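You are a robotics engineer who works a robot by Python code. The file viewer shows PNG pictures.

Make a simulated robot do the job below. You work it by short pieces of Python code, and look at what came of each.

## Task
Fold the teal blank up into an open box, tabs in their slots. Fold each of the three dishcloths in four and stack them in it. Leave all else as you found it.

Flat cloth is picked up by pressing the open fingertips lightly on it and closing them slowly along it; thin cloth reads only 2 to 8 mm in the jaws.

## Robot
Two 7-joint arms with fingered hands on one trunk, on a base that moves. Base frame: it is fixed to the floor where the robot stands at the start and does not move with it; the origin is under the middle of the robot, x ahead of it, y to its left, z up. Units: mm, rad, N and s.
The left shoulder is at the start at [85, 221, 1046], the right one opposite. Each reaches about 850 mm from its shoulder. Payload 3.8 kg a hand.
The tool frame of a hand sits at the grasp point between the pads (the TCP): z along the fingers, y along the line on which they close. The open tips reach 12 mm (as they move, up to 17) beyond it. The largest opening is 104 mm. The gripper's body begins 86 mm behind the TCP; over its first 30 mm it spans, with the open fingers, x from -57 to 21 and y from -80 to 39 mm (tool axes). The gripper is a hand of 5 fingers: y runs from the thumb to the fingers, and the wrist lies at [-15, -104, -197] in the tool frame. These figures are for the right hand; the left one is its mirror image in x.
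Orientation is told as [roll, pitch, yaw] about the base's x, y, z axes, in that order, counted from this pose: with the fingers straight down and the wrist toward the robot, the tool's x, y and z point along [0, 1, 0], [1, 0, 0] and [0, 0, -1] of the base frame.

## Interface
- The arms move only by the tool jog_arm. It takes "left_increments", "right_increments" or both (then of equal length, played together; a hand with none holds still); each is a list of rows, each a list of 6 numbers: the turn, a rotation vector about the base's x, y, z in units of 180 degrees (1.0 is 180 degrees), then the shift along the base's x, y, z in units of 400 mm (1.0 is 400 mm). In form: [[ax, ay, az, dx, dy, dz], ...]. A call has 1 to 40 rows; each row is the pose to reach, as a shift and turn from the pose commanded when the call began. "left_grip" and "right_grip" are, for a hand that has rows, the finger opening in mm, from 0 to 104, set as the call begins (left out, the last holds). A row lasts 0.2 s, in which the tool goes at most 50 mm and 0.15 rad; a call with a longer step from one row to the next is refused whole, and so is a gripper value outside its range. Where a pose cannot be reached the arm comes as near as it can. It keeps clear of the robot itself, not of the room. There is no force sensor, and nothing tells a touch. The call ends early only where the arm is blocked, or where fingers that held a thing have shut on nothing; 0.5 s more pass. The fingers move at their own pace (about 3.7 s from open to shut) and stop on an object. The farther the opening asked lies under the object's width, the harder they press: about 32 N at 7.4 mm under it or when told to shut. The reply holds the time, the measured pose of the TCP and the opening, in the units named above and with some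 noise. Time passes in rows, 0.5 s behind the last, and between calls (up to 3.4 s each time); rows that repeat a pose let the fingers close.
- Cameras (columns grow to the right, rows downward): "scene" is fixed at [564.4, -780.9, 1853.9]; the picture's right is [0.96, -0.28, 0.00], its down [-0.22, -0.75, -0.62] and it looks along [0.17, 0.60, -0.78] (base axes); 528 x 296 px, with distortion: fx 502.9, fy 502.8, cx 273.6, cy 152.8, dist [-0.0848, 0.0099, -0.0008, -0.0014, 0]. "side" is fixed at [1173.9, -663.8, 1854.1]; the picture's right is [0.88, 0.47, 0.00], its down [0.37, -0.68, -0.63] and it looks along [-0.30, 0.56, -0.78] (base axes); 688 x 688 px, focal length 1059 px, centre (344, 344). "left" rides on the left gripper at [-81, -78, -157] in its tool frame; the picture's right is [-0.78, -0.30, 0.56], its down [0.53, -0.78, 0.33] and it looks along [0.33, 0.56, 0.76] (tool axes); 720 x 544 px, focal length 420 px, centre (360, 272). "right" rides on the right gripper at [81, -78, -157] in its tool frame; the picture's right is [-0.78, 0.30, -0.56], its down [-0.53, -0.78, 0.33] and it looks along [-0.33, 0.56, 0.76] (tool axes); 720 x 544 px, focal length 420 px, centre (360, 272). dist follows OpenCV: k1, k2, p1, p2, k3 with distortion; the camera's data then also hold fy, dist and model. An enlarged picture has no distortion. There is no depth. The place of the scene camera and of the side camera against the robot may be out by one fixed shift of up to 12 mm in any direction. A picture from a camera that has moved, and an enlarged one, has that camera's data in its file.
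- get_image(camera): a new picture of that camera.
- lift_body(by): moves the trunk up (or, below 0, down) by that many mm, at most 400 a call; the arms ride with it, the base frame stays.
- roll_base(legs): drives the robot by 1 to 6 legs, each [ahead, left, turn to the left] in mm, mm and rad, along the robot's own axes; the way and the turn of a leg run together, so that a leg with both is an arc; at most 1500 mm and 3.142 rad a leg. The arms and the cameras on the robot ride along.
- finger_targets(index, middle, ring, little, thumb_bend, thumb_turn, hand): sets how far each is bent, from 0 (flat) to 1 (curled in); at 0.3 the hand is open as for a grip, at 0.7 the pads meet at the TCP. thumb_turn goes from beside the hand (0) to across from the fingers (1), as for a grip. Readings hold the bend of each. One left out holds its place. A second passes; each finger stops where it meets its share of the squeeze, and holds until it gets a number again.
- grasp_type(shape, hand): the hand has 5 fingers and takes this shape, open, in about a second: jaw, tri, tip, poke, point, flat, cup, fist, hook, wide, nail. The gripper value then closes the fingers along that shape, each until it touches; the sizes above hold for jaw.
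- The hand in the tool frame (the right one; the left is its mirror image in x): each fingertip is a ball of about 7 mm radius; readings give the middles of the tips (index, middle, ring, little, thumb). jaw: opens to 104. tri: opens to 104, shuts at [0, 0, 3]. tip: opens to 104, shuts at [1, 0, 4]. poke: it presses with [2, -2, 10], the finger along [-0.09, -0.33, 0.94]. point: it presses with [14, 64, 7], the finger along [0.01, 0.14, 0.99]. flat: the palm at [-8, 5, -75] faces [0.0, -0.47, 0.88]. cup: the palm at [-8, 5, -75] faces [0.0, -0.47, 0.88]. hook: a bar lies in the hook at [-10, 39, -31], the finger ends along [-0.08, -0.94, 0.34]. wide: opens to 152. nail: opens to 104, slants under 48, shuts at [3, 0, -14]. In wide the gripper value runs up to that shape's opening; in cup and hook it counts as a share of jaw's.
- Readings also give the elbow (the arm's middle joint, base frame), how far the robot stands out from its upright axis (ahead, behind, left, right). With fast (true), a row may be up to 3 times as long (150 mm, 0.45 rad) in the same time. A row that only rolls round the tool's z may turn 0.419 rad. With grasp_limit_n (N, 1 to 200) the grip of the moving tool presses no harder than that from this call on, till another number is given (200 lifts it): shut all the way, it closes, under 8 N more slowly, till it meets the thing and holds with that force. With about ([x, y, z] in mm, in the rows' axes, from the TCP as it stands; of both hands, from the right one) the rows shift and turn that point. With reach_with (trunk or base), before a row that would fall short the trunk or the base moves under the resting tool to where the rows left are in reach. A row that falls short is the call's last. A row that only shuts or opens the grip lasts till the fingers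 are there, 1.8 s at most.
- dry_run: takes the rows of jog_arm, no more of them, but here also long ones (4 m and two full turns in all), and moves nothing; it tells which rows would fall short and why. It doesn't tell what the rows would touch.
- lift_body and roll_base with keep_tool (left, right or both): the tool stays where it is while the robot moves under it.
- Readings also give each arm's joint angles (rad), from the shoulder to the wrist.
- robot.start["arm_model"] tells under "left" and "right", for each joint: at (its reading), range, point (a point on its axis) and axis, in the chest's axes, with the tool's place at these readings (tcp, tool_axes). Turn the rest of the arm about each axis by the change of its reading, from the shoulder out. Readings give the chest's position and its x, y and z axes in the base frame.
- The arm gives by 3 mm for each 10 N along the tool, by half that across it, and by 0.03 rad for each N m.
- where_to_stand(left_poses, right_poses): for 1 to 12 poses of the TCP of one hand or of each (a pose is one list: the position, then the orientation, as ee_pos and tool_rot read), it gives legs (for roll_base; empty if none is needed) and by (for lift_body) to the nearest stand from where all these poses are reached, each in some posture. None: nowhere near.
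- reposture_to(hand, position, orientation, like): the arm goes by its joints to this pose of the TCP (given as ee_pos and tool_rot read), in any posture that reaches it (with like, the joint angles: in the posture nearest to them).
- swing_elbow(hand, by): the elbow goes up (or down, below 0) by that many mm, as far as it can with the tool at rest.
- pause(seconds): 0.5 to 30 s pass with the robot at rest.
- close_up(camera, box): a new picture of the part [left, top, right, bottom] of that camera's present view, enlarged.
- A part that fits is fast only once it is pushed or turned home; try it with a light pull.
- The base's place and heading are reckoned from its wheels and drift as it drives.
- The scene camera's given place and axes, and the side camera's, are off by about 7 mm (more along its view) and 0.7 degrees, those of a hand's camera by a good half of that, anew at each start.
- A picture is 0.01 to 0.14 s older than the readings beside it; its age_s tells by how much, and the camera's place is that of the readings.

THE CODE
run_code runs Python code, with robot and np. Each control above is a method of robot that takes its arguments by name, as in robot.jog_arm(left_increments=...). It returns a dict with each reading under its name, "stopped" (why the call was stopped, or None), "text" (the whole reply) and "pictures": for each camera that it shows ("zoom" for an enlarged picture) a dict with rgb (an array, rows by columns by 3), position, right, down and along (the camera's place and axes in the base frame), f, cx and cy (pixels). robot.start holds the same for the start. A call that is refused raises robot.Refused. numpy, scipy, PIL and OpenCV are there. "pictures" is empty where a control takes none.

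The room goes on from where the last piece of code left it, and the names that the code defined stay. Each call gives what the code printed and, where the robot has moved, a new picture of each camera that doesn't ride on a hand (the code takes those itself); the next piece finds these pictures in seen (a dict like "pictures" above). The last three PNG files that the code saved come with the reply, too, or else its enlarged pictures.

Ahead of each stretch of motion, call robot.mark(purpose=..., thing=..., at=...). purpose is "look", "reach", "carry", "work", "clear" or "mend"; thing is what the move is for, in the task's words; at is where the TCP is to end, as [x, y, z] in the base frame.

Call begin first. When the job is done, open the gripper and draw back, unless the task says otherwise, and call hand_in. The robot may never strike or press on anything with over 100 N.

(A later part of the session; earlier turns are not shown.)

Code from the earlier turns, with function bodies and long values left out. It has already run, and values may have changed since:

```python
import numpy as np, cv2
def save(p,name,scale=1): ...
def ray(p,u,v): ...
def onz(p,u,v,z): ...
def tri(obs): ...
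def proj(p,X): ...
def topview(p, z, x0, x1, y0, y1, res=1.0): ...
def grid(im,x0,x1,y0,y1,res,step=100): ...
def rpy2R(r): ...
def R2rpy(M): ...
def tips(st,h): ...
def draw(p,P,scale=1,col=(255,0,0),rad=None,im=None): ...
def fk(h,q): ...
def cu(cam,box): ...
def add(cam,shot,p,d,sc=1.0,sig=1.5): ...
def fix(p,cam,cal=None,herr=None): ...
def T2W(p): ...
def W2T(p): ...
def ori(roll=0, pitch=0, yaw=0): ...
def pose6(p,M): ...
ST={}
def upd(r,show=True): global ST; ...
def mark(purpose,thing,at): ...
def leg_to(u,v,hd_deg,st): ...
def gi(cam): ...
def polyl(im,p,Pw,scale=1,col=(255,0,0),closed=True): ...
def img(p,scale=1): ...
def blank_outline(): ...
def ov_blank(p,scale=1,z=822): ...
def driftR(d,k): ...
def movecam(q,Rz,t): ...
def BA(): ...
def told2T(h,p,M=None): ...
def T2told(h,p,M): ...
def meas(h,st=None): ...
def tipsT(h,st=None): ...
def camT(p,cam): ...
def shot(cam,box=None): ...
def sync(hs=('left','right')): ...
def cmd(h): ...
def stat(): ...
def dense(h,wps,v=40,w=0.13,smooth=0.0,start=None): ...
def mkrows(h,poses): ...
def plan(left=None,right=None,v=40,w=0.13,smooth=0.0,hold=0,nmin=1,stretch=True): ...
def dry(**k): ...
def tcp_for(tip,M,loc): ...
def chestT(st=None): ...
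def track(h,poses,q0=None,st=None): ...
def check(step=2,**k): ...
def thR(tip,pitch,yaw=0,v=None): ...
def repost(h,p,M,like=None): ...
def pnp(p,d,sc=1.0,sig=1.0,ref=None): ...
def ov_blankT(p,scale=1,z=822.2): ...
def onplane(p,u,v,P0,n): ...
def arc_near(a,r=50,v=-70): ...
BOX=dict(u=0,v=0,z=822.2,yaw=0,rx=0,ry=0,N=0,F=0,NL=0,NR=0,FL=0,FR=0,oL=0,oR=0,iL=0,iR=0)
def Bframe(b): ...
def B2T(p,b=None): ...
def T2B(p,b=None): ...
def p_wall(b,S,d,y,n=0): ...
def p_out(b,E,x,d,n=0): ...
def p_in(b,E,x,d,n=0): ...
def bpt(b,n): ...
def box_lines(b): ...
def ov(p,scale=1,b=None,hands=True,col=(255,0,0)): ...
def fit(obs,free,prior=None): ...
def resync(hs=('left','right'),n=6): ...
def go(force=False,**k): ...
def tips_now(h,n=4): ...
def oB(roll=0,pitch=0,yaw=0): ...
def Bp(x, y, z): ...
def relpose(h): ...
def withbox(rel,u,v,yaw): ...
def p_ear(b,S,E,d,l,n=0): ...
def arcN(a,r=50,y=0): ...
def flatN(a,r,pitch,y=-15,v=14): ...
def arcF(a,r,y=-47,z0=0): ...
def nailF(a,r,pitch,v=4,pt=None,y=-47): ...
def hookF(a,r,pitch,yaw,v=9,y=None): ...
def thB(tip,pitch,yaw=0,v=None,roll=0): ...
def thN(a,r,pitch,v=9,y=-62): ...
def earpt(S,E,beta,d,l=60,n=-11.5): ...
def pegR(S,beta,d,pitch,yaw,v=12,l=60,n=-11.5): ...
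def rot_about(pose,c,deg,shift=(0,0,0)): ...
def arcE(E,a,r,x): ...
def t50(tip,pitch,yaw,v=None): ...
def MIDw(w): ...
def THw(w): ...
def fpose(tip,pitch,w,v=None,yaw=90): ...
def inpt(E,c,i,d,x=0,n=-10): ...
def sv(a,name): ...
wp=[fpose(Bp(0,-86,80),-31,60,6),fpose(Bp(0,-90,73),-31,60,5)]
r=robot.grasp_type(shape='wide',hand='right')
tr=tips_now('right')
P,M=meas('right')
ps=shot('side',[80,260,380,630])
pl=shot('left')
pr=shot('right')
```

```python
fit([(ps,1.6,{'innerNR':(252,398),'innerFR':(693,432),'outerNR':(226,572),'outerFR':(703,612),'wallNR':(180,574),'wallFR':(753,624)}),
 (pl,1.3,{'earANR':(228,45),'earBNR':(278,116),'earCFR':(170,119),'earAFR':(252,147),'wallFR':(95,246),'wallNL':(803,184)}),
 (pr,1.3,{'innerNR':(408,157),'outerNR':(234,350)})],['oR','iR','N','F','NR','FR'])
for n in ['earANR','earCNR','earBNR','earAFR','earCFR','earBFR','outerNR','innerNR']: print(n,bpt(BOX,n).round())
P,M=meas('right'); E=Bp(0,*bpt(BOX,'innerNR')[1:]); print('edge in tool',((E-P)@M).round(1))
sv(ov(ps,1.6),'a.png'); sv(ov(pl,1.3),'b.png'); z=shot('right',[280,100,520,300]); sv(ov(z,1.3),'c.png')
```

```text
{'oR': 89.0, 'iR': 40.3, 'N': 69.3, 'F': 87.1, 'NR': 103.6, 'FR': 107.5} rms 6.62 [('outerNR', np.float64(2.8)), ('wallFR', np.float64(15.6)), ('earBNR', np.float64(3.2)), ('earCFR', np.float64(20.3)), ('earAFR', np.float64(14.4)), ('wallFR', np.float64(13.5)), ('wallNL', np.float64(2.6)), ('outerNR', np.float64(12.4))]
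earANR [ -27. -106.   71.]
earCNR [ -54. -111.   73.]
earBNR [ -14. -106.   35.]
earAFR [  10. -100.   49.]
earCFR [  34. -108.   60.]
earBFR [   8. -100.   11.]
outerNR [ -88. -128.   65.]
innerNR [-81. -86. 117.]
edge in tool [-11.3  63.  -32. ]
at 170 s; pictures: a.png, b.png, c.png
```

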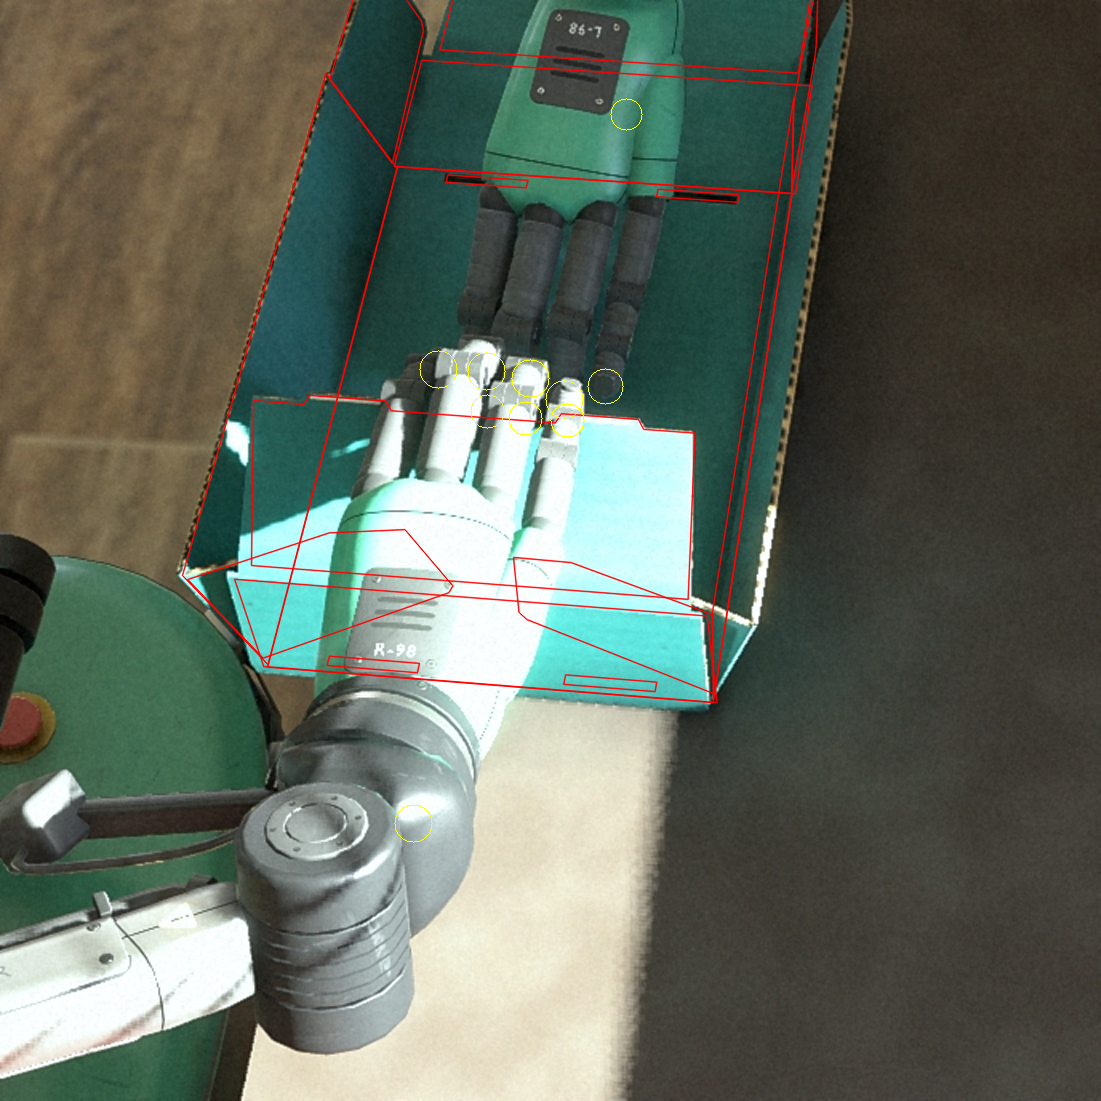

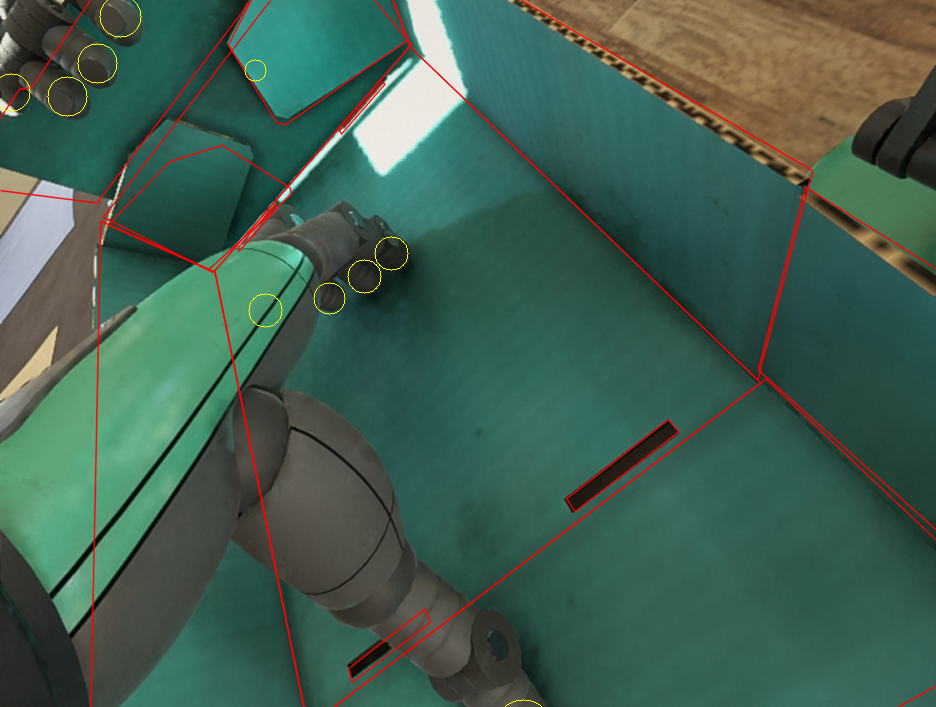

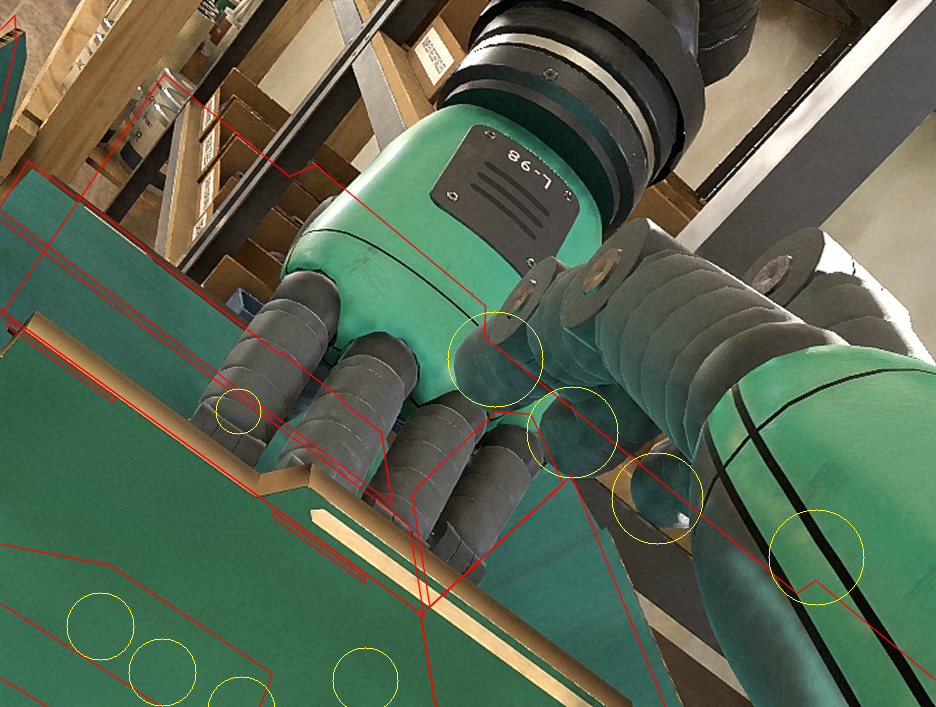

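```python
BOX.update(N=70,F=73)
ps=shot('side',[80,260,380,630]); pl=shot('left'); pr=shot('right')
BOX.update(oR=60,iR=40,FR=80,NR=86)
sv(ov(ps,1.6),'a.png'); sv(ov(pl,1.3),'b.png'); sv(ov(pr,1.3),'c.png')
```

```text
at 170 s; pictures: a.png, b.png, c.png
```

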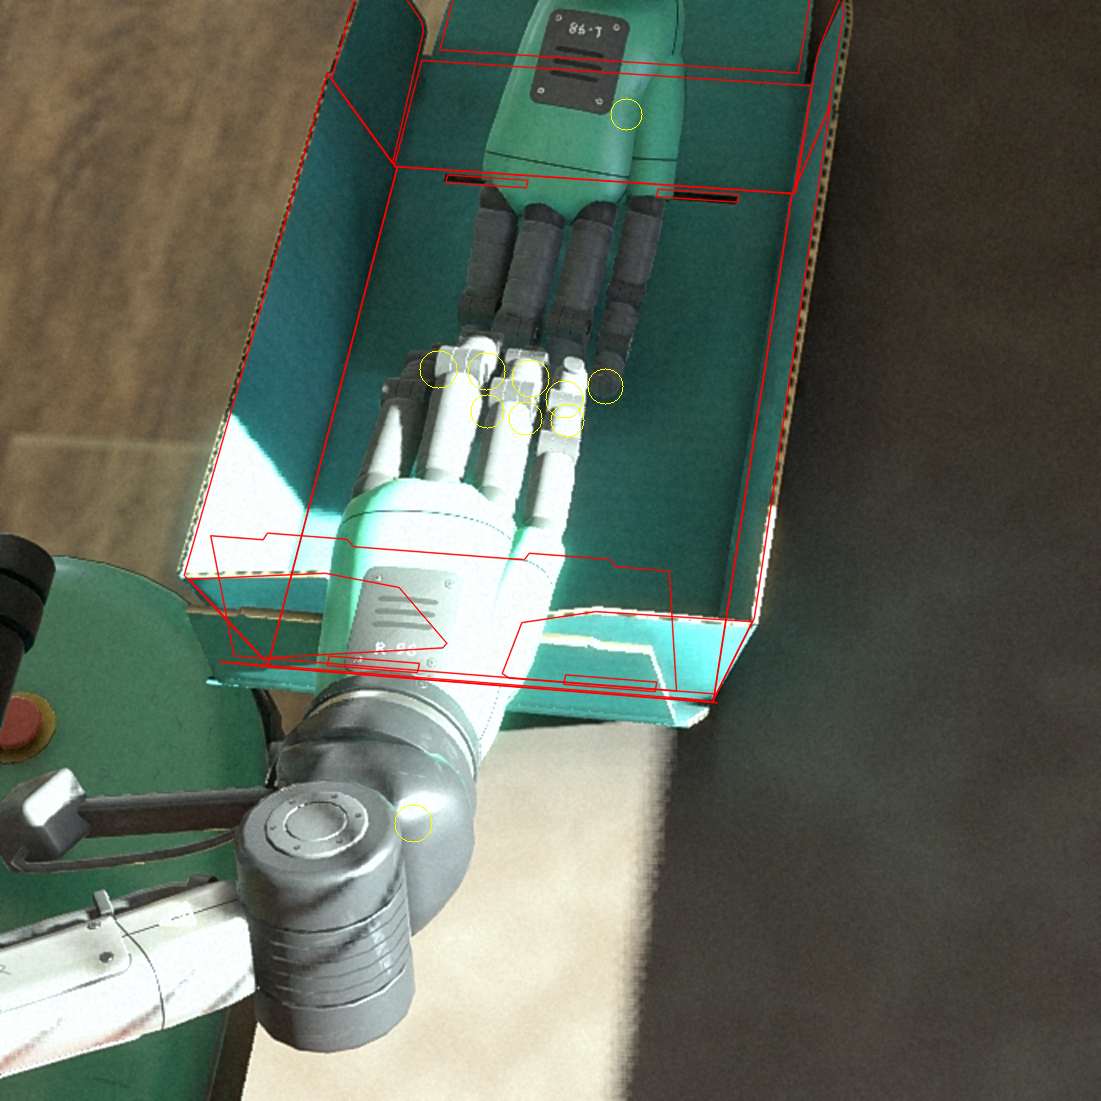

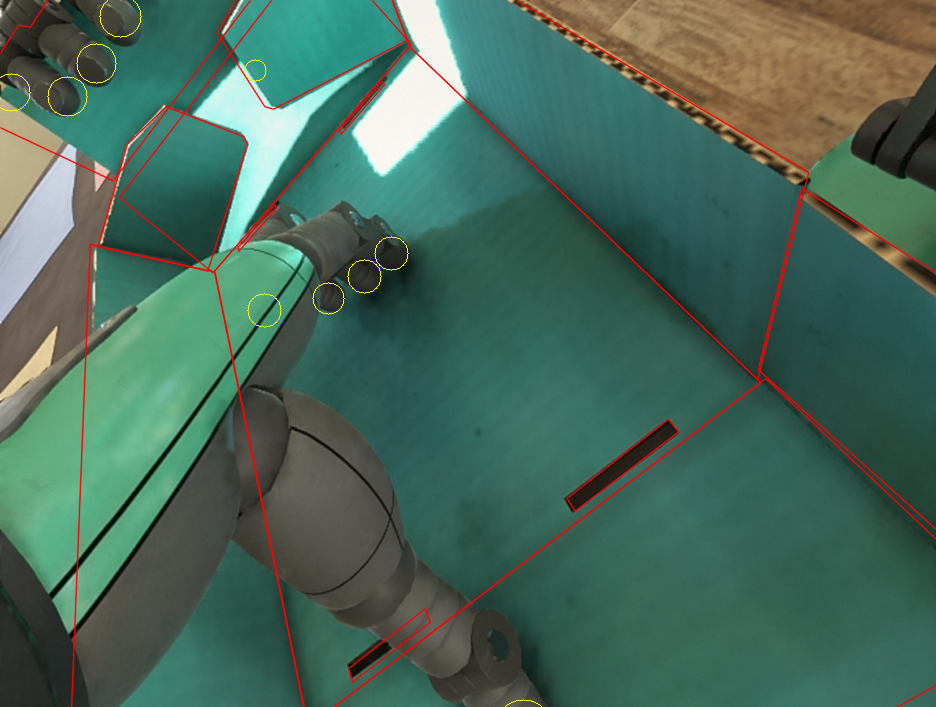

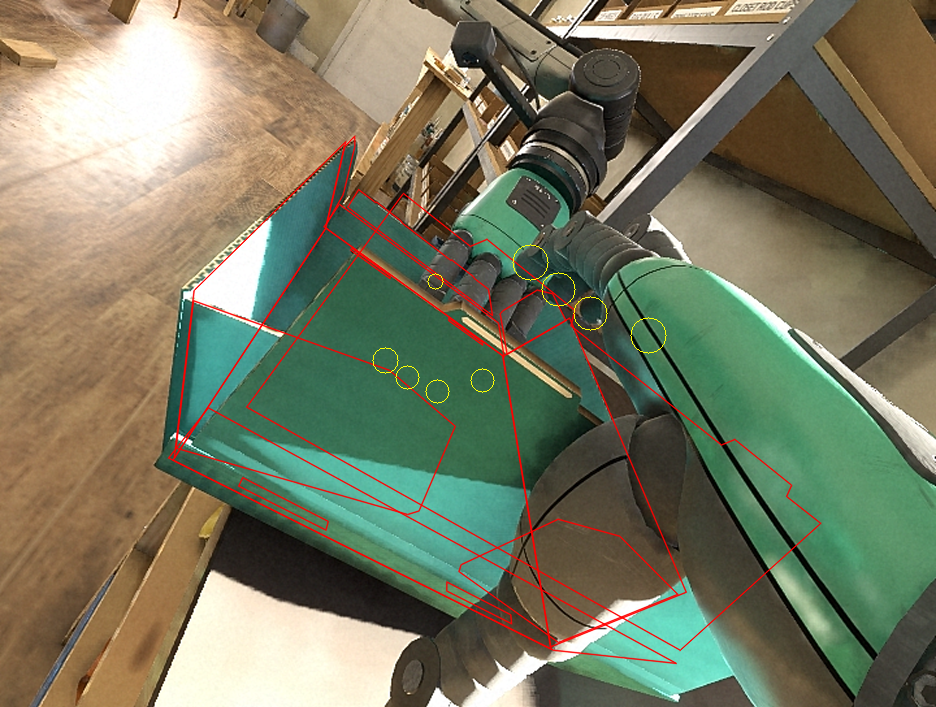

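```python
fit([(ps,1.6,{'innerNR':(187,612),'innerFR':(652,650),'outerNR':(207,683),'outerFR':(690,724)}),
 (pr,1.3,{'innerNR':(358,250),'outerNR':(175,437),'outerFR':(678,698)})],['oR','iR'])
for n in ['earANR','earCNR','earAFR','earCFR','outerNR','innerNR']: print(n,bpt(BOX,n).round())
P,M=meas('right'); E=Bp(0,*bpt(BOX,'innerNR')[1:]); print('edge in tool',((E-P)@M).round(1))
z=shot('right',[280,100,520,300])
for nm,uv in dict(tip=(495,360),DIP=(520,298),PIP=(600,270)).items():
    X=onplane(z,uv[0]/1.3,uv[1]/1.3,P+M@np.array([13 if nm!='tip' else 6,0,0]),M[:,0]); print(nm,np.round((X-P)@M),np.round(T2B(X)))
X=onplane(z,770/1.3,273/1.3,P+M@np.array([-3.5,0,0]),M[:,0]); print('midPIP',np.round((X-P)@M),np.round(T2B(X)))
print(tips_now('right').round(1))
sv(ov(ps,1.6),'a.png'); sv(ov(pr,1.3),'c.png')
```

```text
{'oR': 51.8, 'iR': 29.9} rms 1.65 [('outerNR', np.float64(3.1)), ('innerNR', np.float64(2.8)), ('outerNR', np.float64(2.7))]
earANR [ -24. -131.   71.]
earCNR [ -52. -129.   74.]
earAFR [  22. -139.   67.]
earCFR [  49. -135.   71.]
outerNR [ -88. -167.   51.]
innerNR [ -81. -177.  117.]
edge in tool [-11.5 -15.1 -78.6]
tip [  6.  83. -12.] [-17. -59. 111.]
DIP [ 13.  80. -27.] [-24. -69. 121.]
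PIP [ 13.  72. -45.] [-24. -85. 133.]
midPIP [ -4.  78. -57.] [ -8. -86. 146.]
[[  6.4  82.2 -13.6]
 [-10.9  83.  -13.7]
 [-27.7  84.1 -16.6]
 [-45.9  78.4 -38.7]
 [ -0.  -82.8 -15.3]]
at 170 s; pictures: scene, side, a.png, c.png
```

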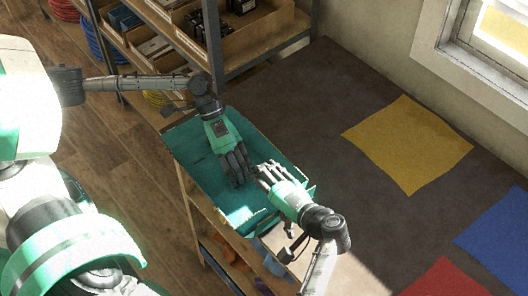

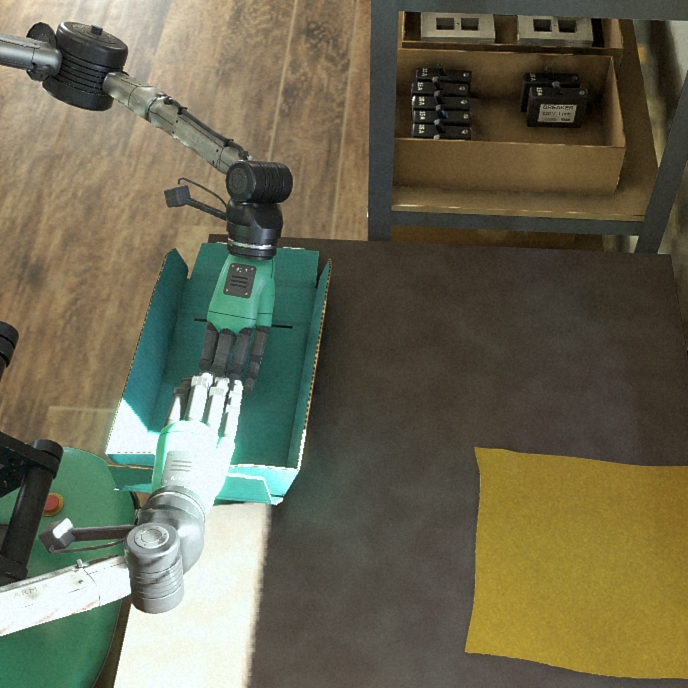

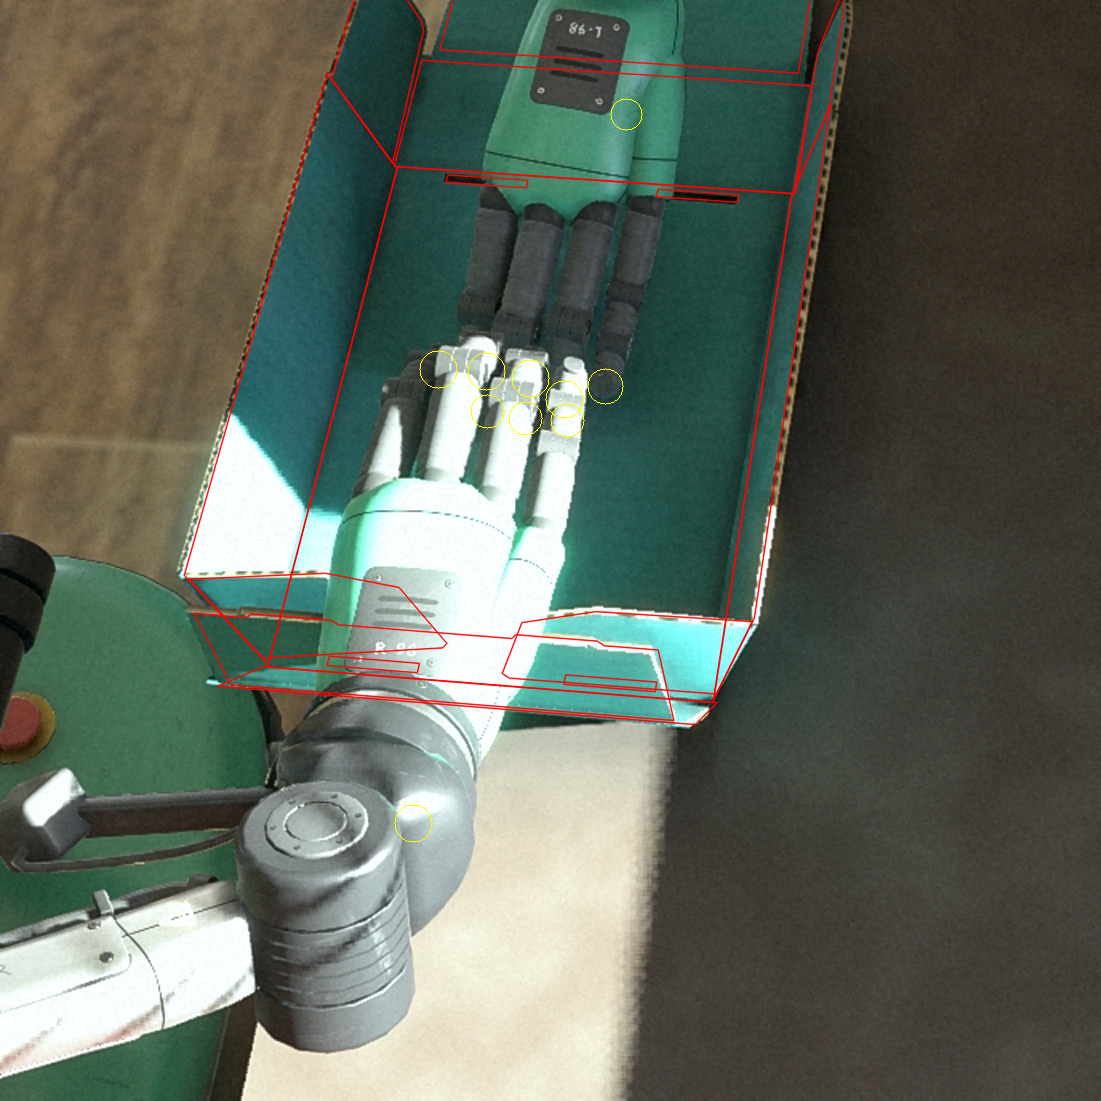

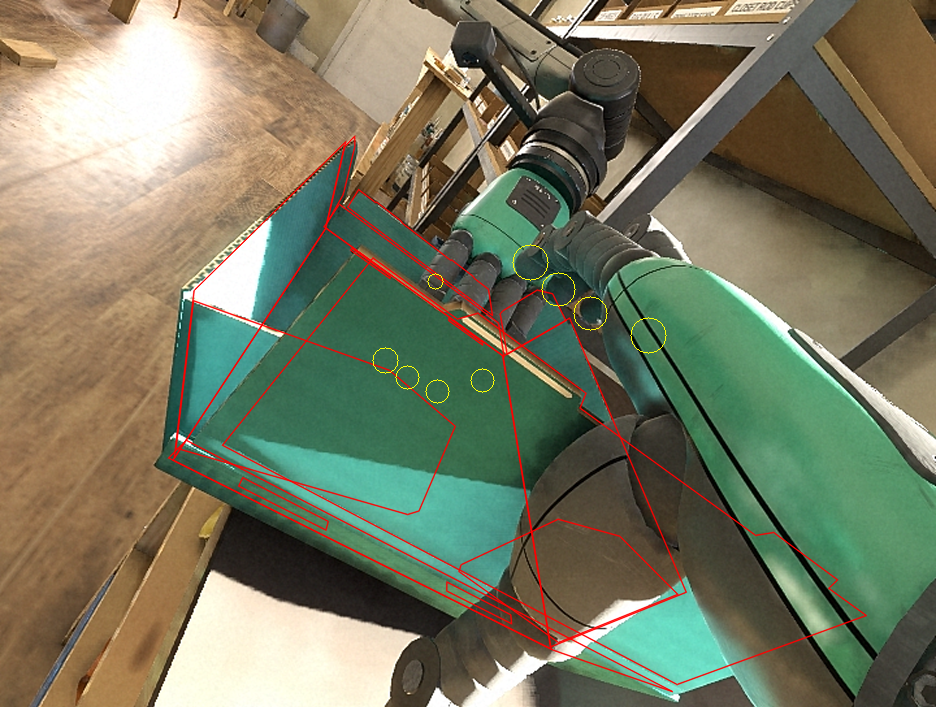

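```python
wp=[fpose(Bp(0,-108,120),-34,100,30),fpose(Bp(0,-160,134),-38,100,30),fpose(Bp(0,-190,130),-40,100,20),fpose(Bp(0,-196,116),-40,100,12),fpose(inpt('R',52,30,56,n=-11),-40,100,8)]
mark('mend','teal blank: right inner wall',wp[-1][0])
go(right=wp,rg=100,smooth=0.5,show=False)
print(np.array(ST['right_fingertips']))
wp=[fpose(inpt('R',62,40,56),-40,82,11),fpose(inpt('R',70,50,55),-39,72,9),fpose(inpt('R',76,68,54),-35,72,6),fpose(inpt('R',78,86,52),-31,72,4.5)]
for P,M,_ in wp: print(np.round(T2B(P+M@MIDw(72))),np.round(T2B(P+M@THw(72))))
mark('work','teal blank: right inner wall',wp[-1][0])
go(right=wp,rg=72,smooth=0.8)
ps=shot('side',[80,260,380,630]); pl=shot('left'); pr=shot('right')
BOX.update(oR=80,iR=84,FR=86,NR=88)
sv(ov(ps,1.6),'a.png'); sv(ov(pl,1.3),'b.png'); sv(ov(pr,1.3),'c.png')
```

```text
[[  6.2  54.6   4.3]
 [-10.9  55.8   3.5]
 [-27.   57.4  -0.4]
 [-43.2  54.9 -18.3]
 [  0.3 -58.    2.7]]
[  -0. -159.  116.] [ -11. -226.   61.]
[  -0. -128.  118.] [ -11. -196.   65.]
[   0. -101.  107.] [ -11. -173.   59.]
[ -0. -89.  91.] [ -11. -163.   48.]
left T [-59.8  36.8 814. ] [   0.7   -1.4 -101.1] lag [ 0.5 -2.5 11.9] [-1.5 -0.4  0.1] w 151.0 wide [0.14, 0.16, 0.13, 0.0, 0.0, 1.0] q [0.93, 0.62, -1.01, 1.56, 1.55, -1.26, -1.08] elb [-279.  347. 1009.]
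right T [ -74.1 -167.   895.8] [  0.  -31.1  88.4] lag [-0.1  0.3  1.2] [ 0.1 -0.   0.1] w 73.2 wide [0.42, 0.42, 0.42, 0.42, 0.41, 0.99] q [0.95, 1.08, -1.08, 1.64, -0.7, 1.03, 1.62] elb [-356. -488. 1073.]
t 175.9 base T [-523.5  -19. ] -0.7 chest [-520.2  -20.2 1175. ] bow 6.6 [-247.0, 210.0]
at 176 s; pictures: scene, side, a.png, b.png, c.png
```

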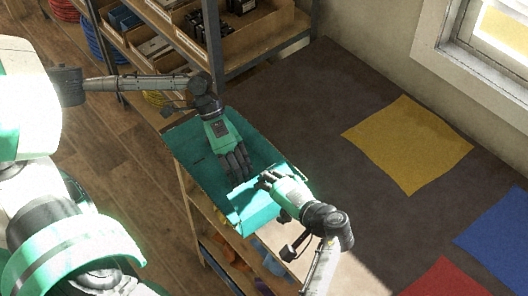

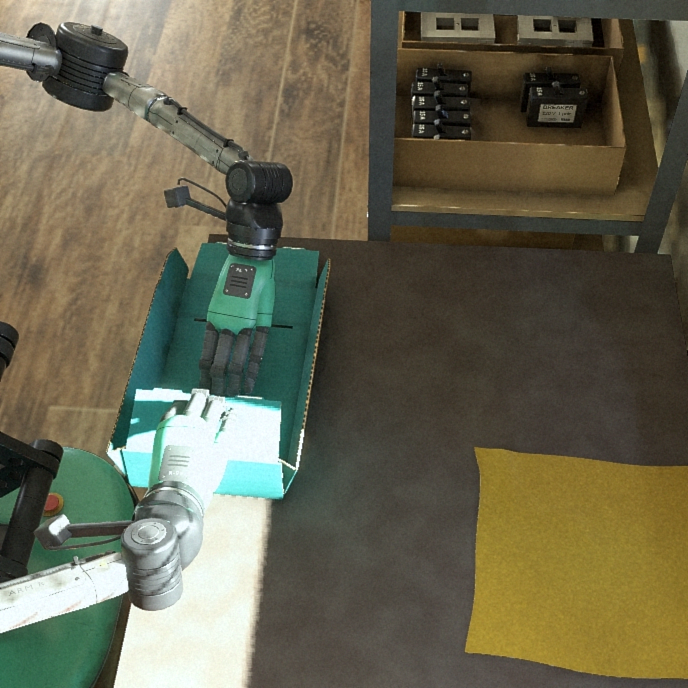

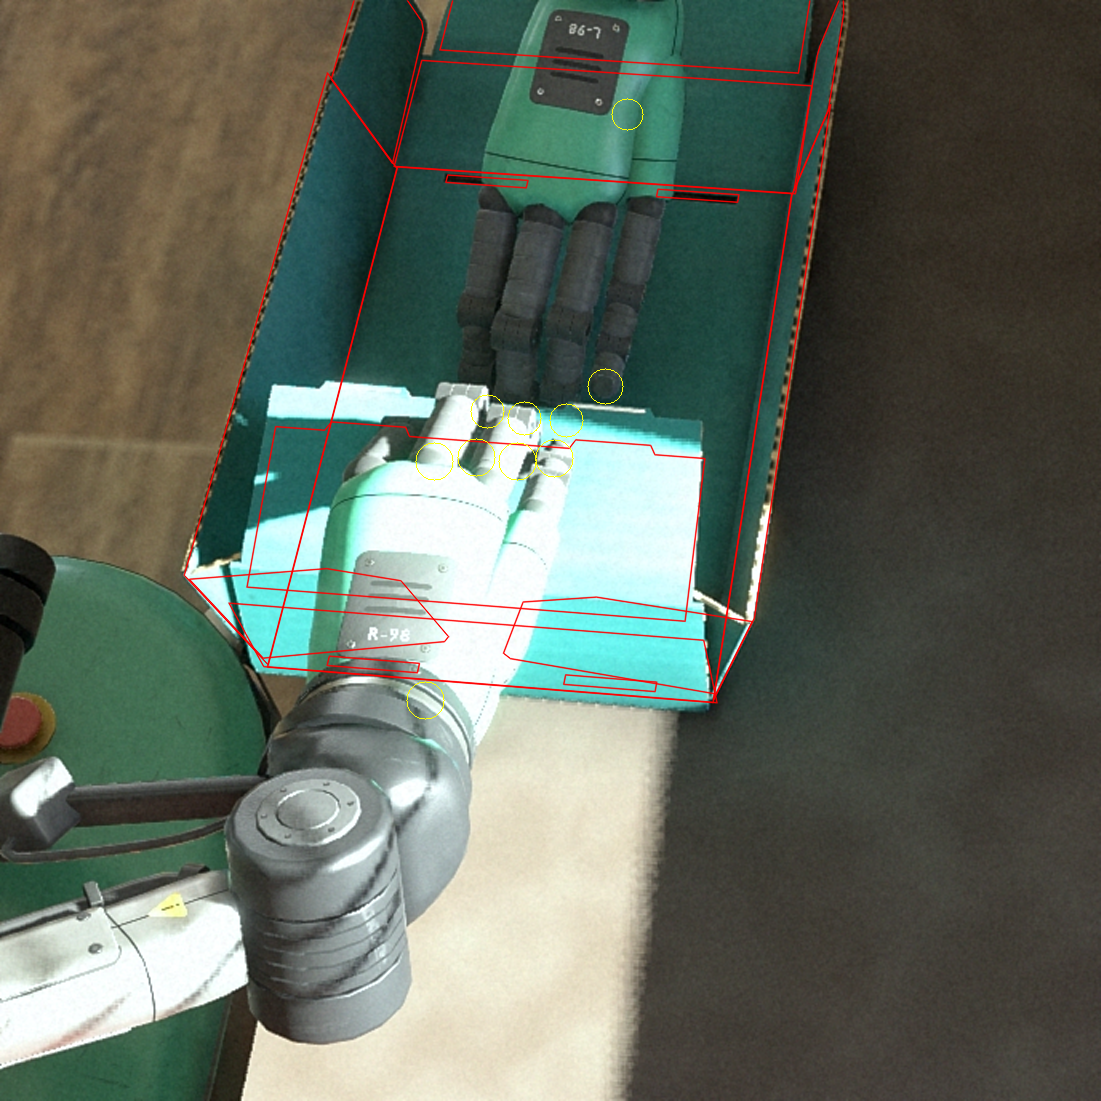

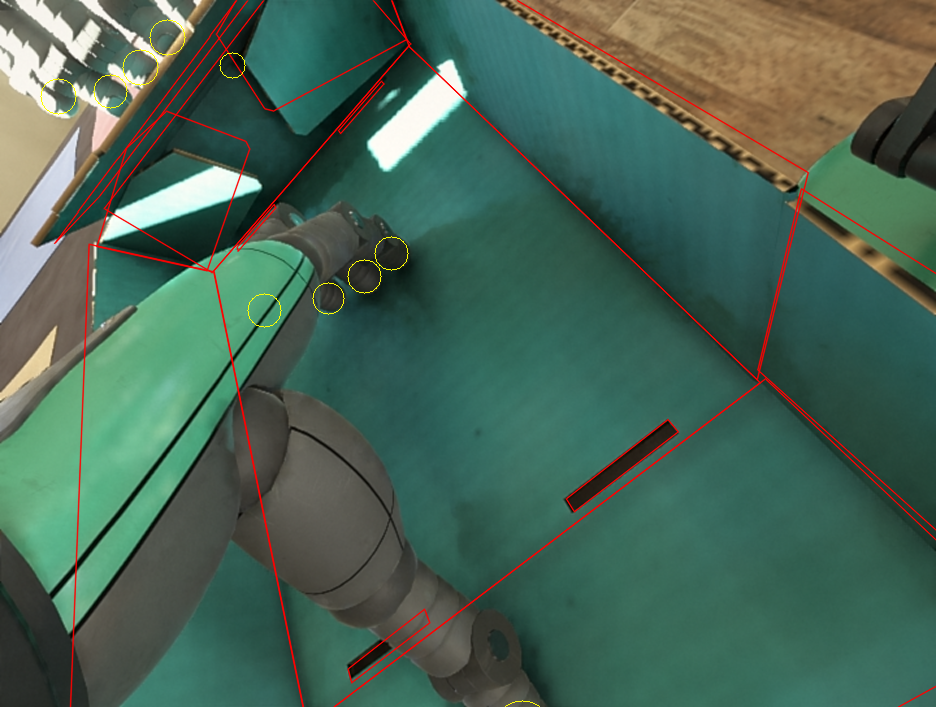

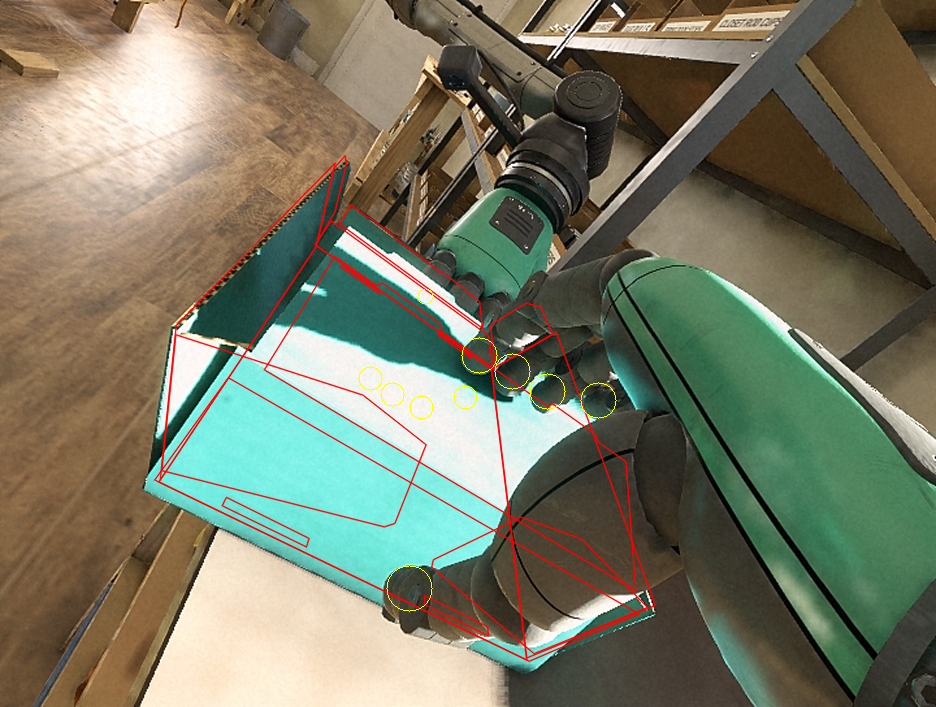

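```python
wp=[fpose(inpt('R',90,85,39),-29,72,4.5),fpose(inpt('R',86,105,39),-24,72,4),fpose(inpt('R',83,120,38),-19,72,3.5)]
for P,M,_ in wp: print(np.round(T2B(P+M@MIDw(72))),np.round(T2B(P+M@THw(72))))
mark('work','teal blank: right inner wall',wp[-1][0])
go(right=wp,smooth=0.8)
print(T2B(tipsT('right')[1]).round(1))
ps=shot('side',[80,260,380,630]); pl=shot('left'); pr=shot('right')
BOX.update(oR=88,iR=105,FR=100,NR=100,N=85,F=85)
sv(ov(ps,1.6),'a.png'); sv(ov(pl,1.3),'b.png'); sv(ov(pr,1.3),'c.png')
```

```text
[  0. -84.  81.] [ -11. -160.   40.]
[ -0. -85.  69.] [ -11. -165.   35.]
[ -0. -90.  61.] [ -11. -172.   34.]
left T [-60.6  37.3 814.5] [   0.8   -1.4 -101. ] lag [-0.4 -2.  12.4] [-1.5 -0.5  0.2] w 150.8 wide [0.14, 0.16, 0.13, 0.0, 0.0, 1.0] q [0.93, 0.62, -1.01, 1.56, 1.55, -1.26, -1.08] elb [-279.  346. 1009.]
right T [ -74.2 -169.7  887.5] [ -0.8 -21.7  88.6] lag [-0.1  1.6 14.8] [ 2.7 -0.8  0.1] w 77.2 wide [0.41, 0.38, 0.42, 0.42, 0.41, 0.99] q [1.03, 1.09, -1.14, 1.69, -0.88, 1.01, 1.77] elb [-349. -489. 1083.]
t 177.8 base T [-523.5  -19. ] -0.7 chest [-521.9  -20.1 1175. ] bow 6.5 [-247.0, 210.0]
[ -0.8 -83.1  80.6]
at 178 s; pictures: scene, side, a.png, b.png, c.png
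```

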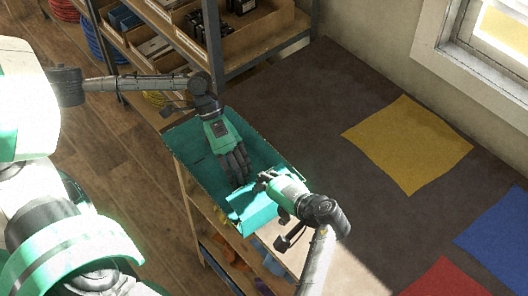

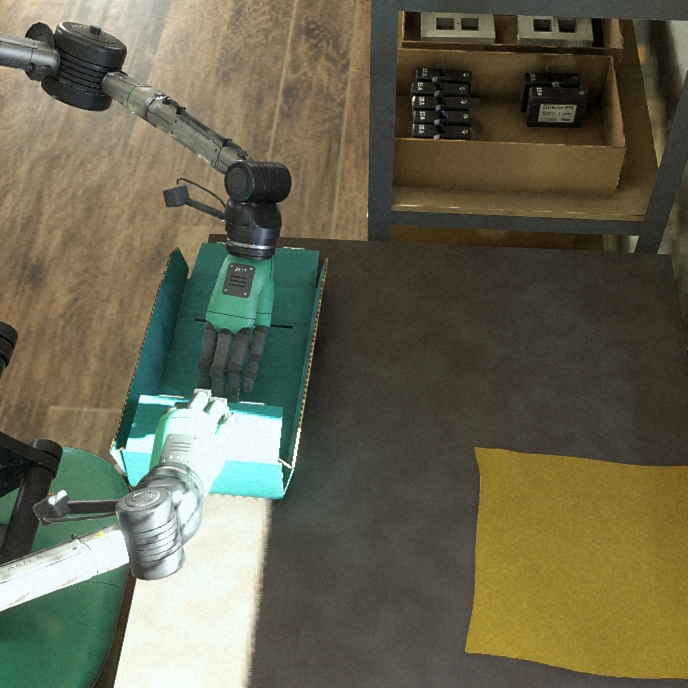

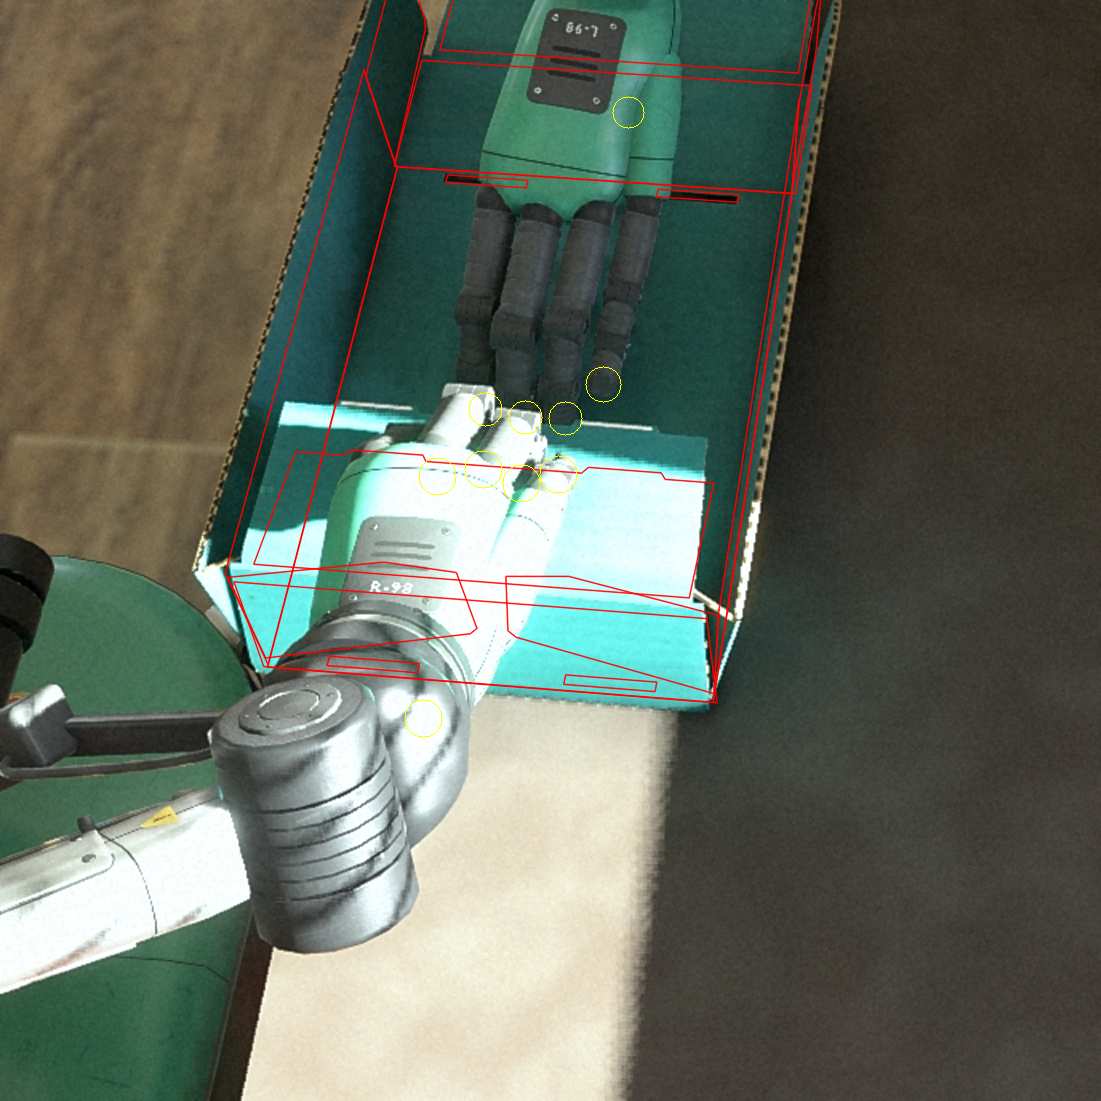

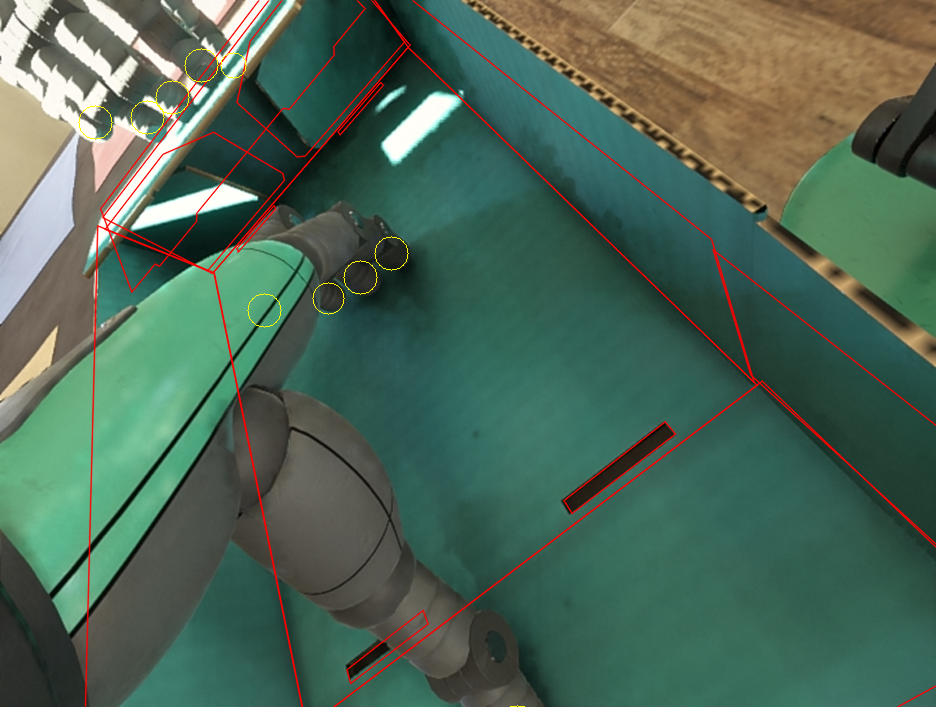

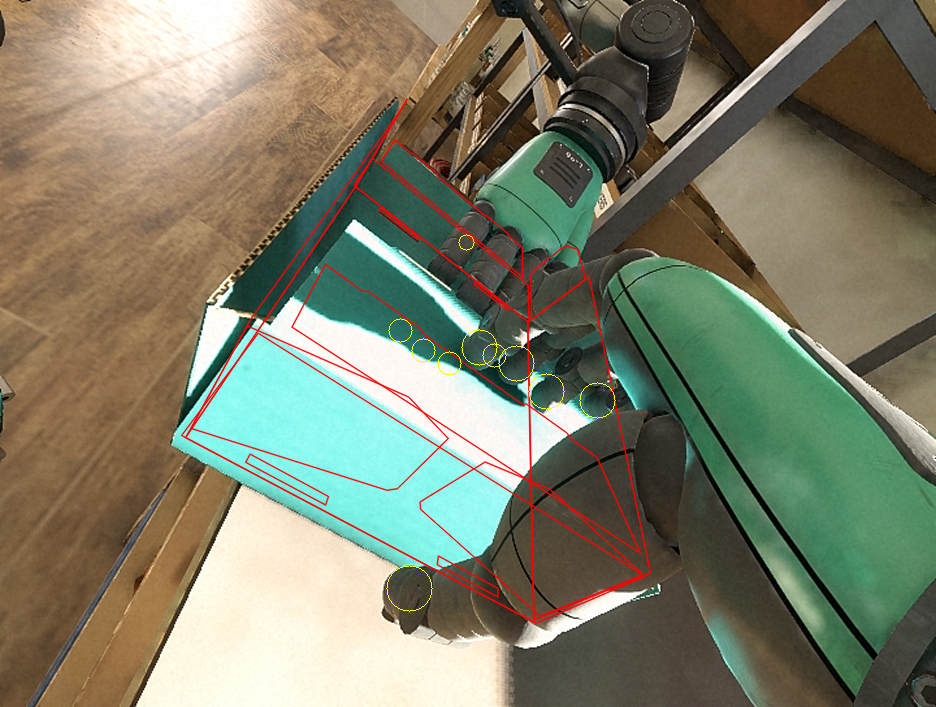

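```python
P,M=cmd('right')
wp=[(P+Bp(0,-17,2)-Bp(0,0,0),M,2.5)]
mark('work','teal blank: right inner wall',wp[-1][0])
go(right=wp)
print(T2B(tipsT('right')[1]).round(1))
ps=shot('side',[80,260,380,630]); pl=shot('left'); pr=shot('right')
BOX.update(oR=82,iR=98,FR=100,NR=100,N=80,F=80)
sv(ov(ps,1.6),'a.png'); sv(ov(pl,1.3),'b.png'); sv(ov(pr,1.3),'c.png')
```

```text
left T [-59.6  37.  813.9] [   0.7   -1.2 -101.1] lag [ 0.6 -2.4 11.8] [-1.3 -0.4  0.1] w 151.0 wide [0.14, 0.16, 0.13, 0.0, 0.0, 1.0] q [0.94, 0.61, -1.01, 1.56, 1.55, -1.26, -1.08] elb [-279.  346. 1009.]
right T [ -74.8 -185.7  878. ] [ -0.1 -19.7  88.4] lag [-0.2  2.6  3.3] [ 0.7 -0.1  0.1] w 73.2 wide [0.42, 0.43, 0.42, 0.42, 0.41, 0.99] q [1.03, 1.1, -1.15, 1.68, -0.89, 1.03, 1.77] elb [-354. -492. 1085.]
t 179.8 base T [-523.5  -19. ] -0.7 chest [-520.1  -19.6 1174.8] bow 6.6 [-247.0, 210.0]
[  -0.2 -104.1   66.3]
at 180 s; pictures: scene, side, a.png, b.png, c.png
```

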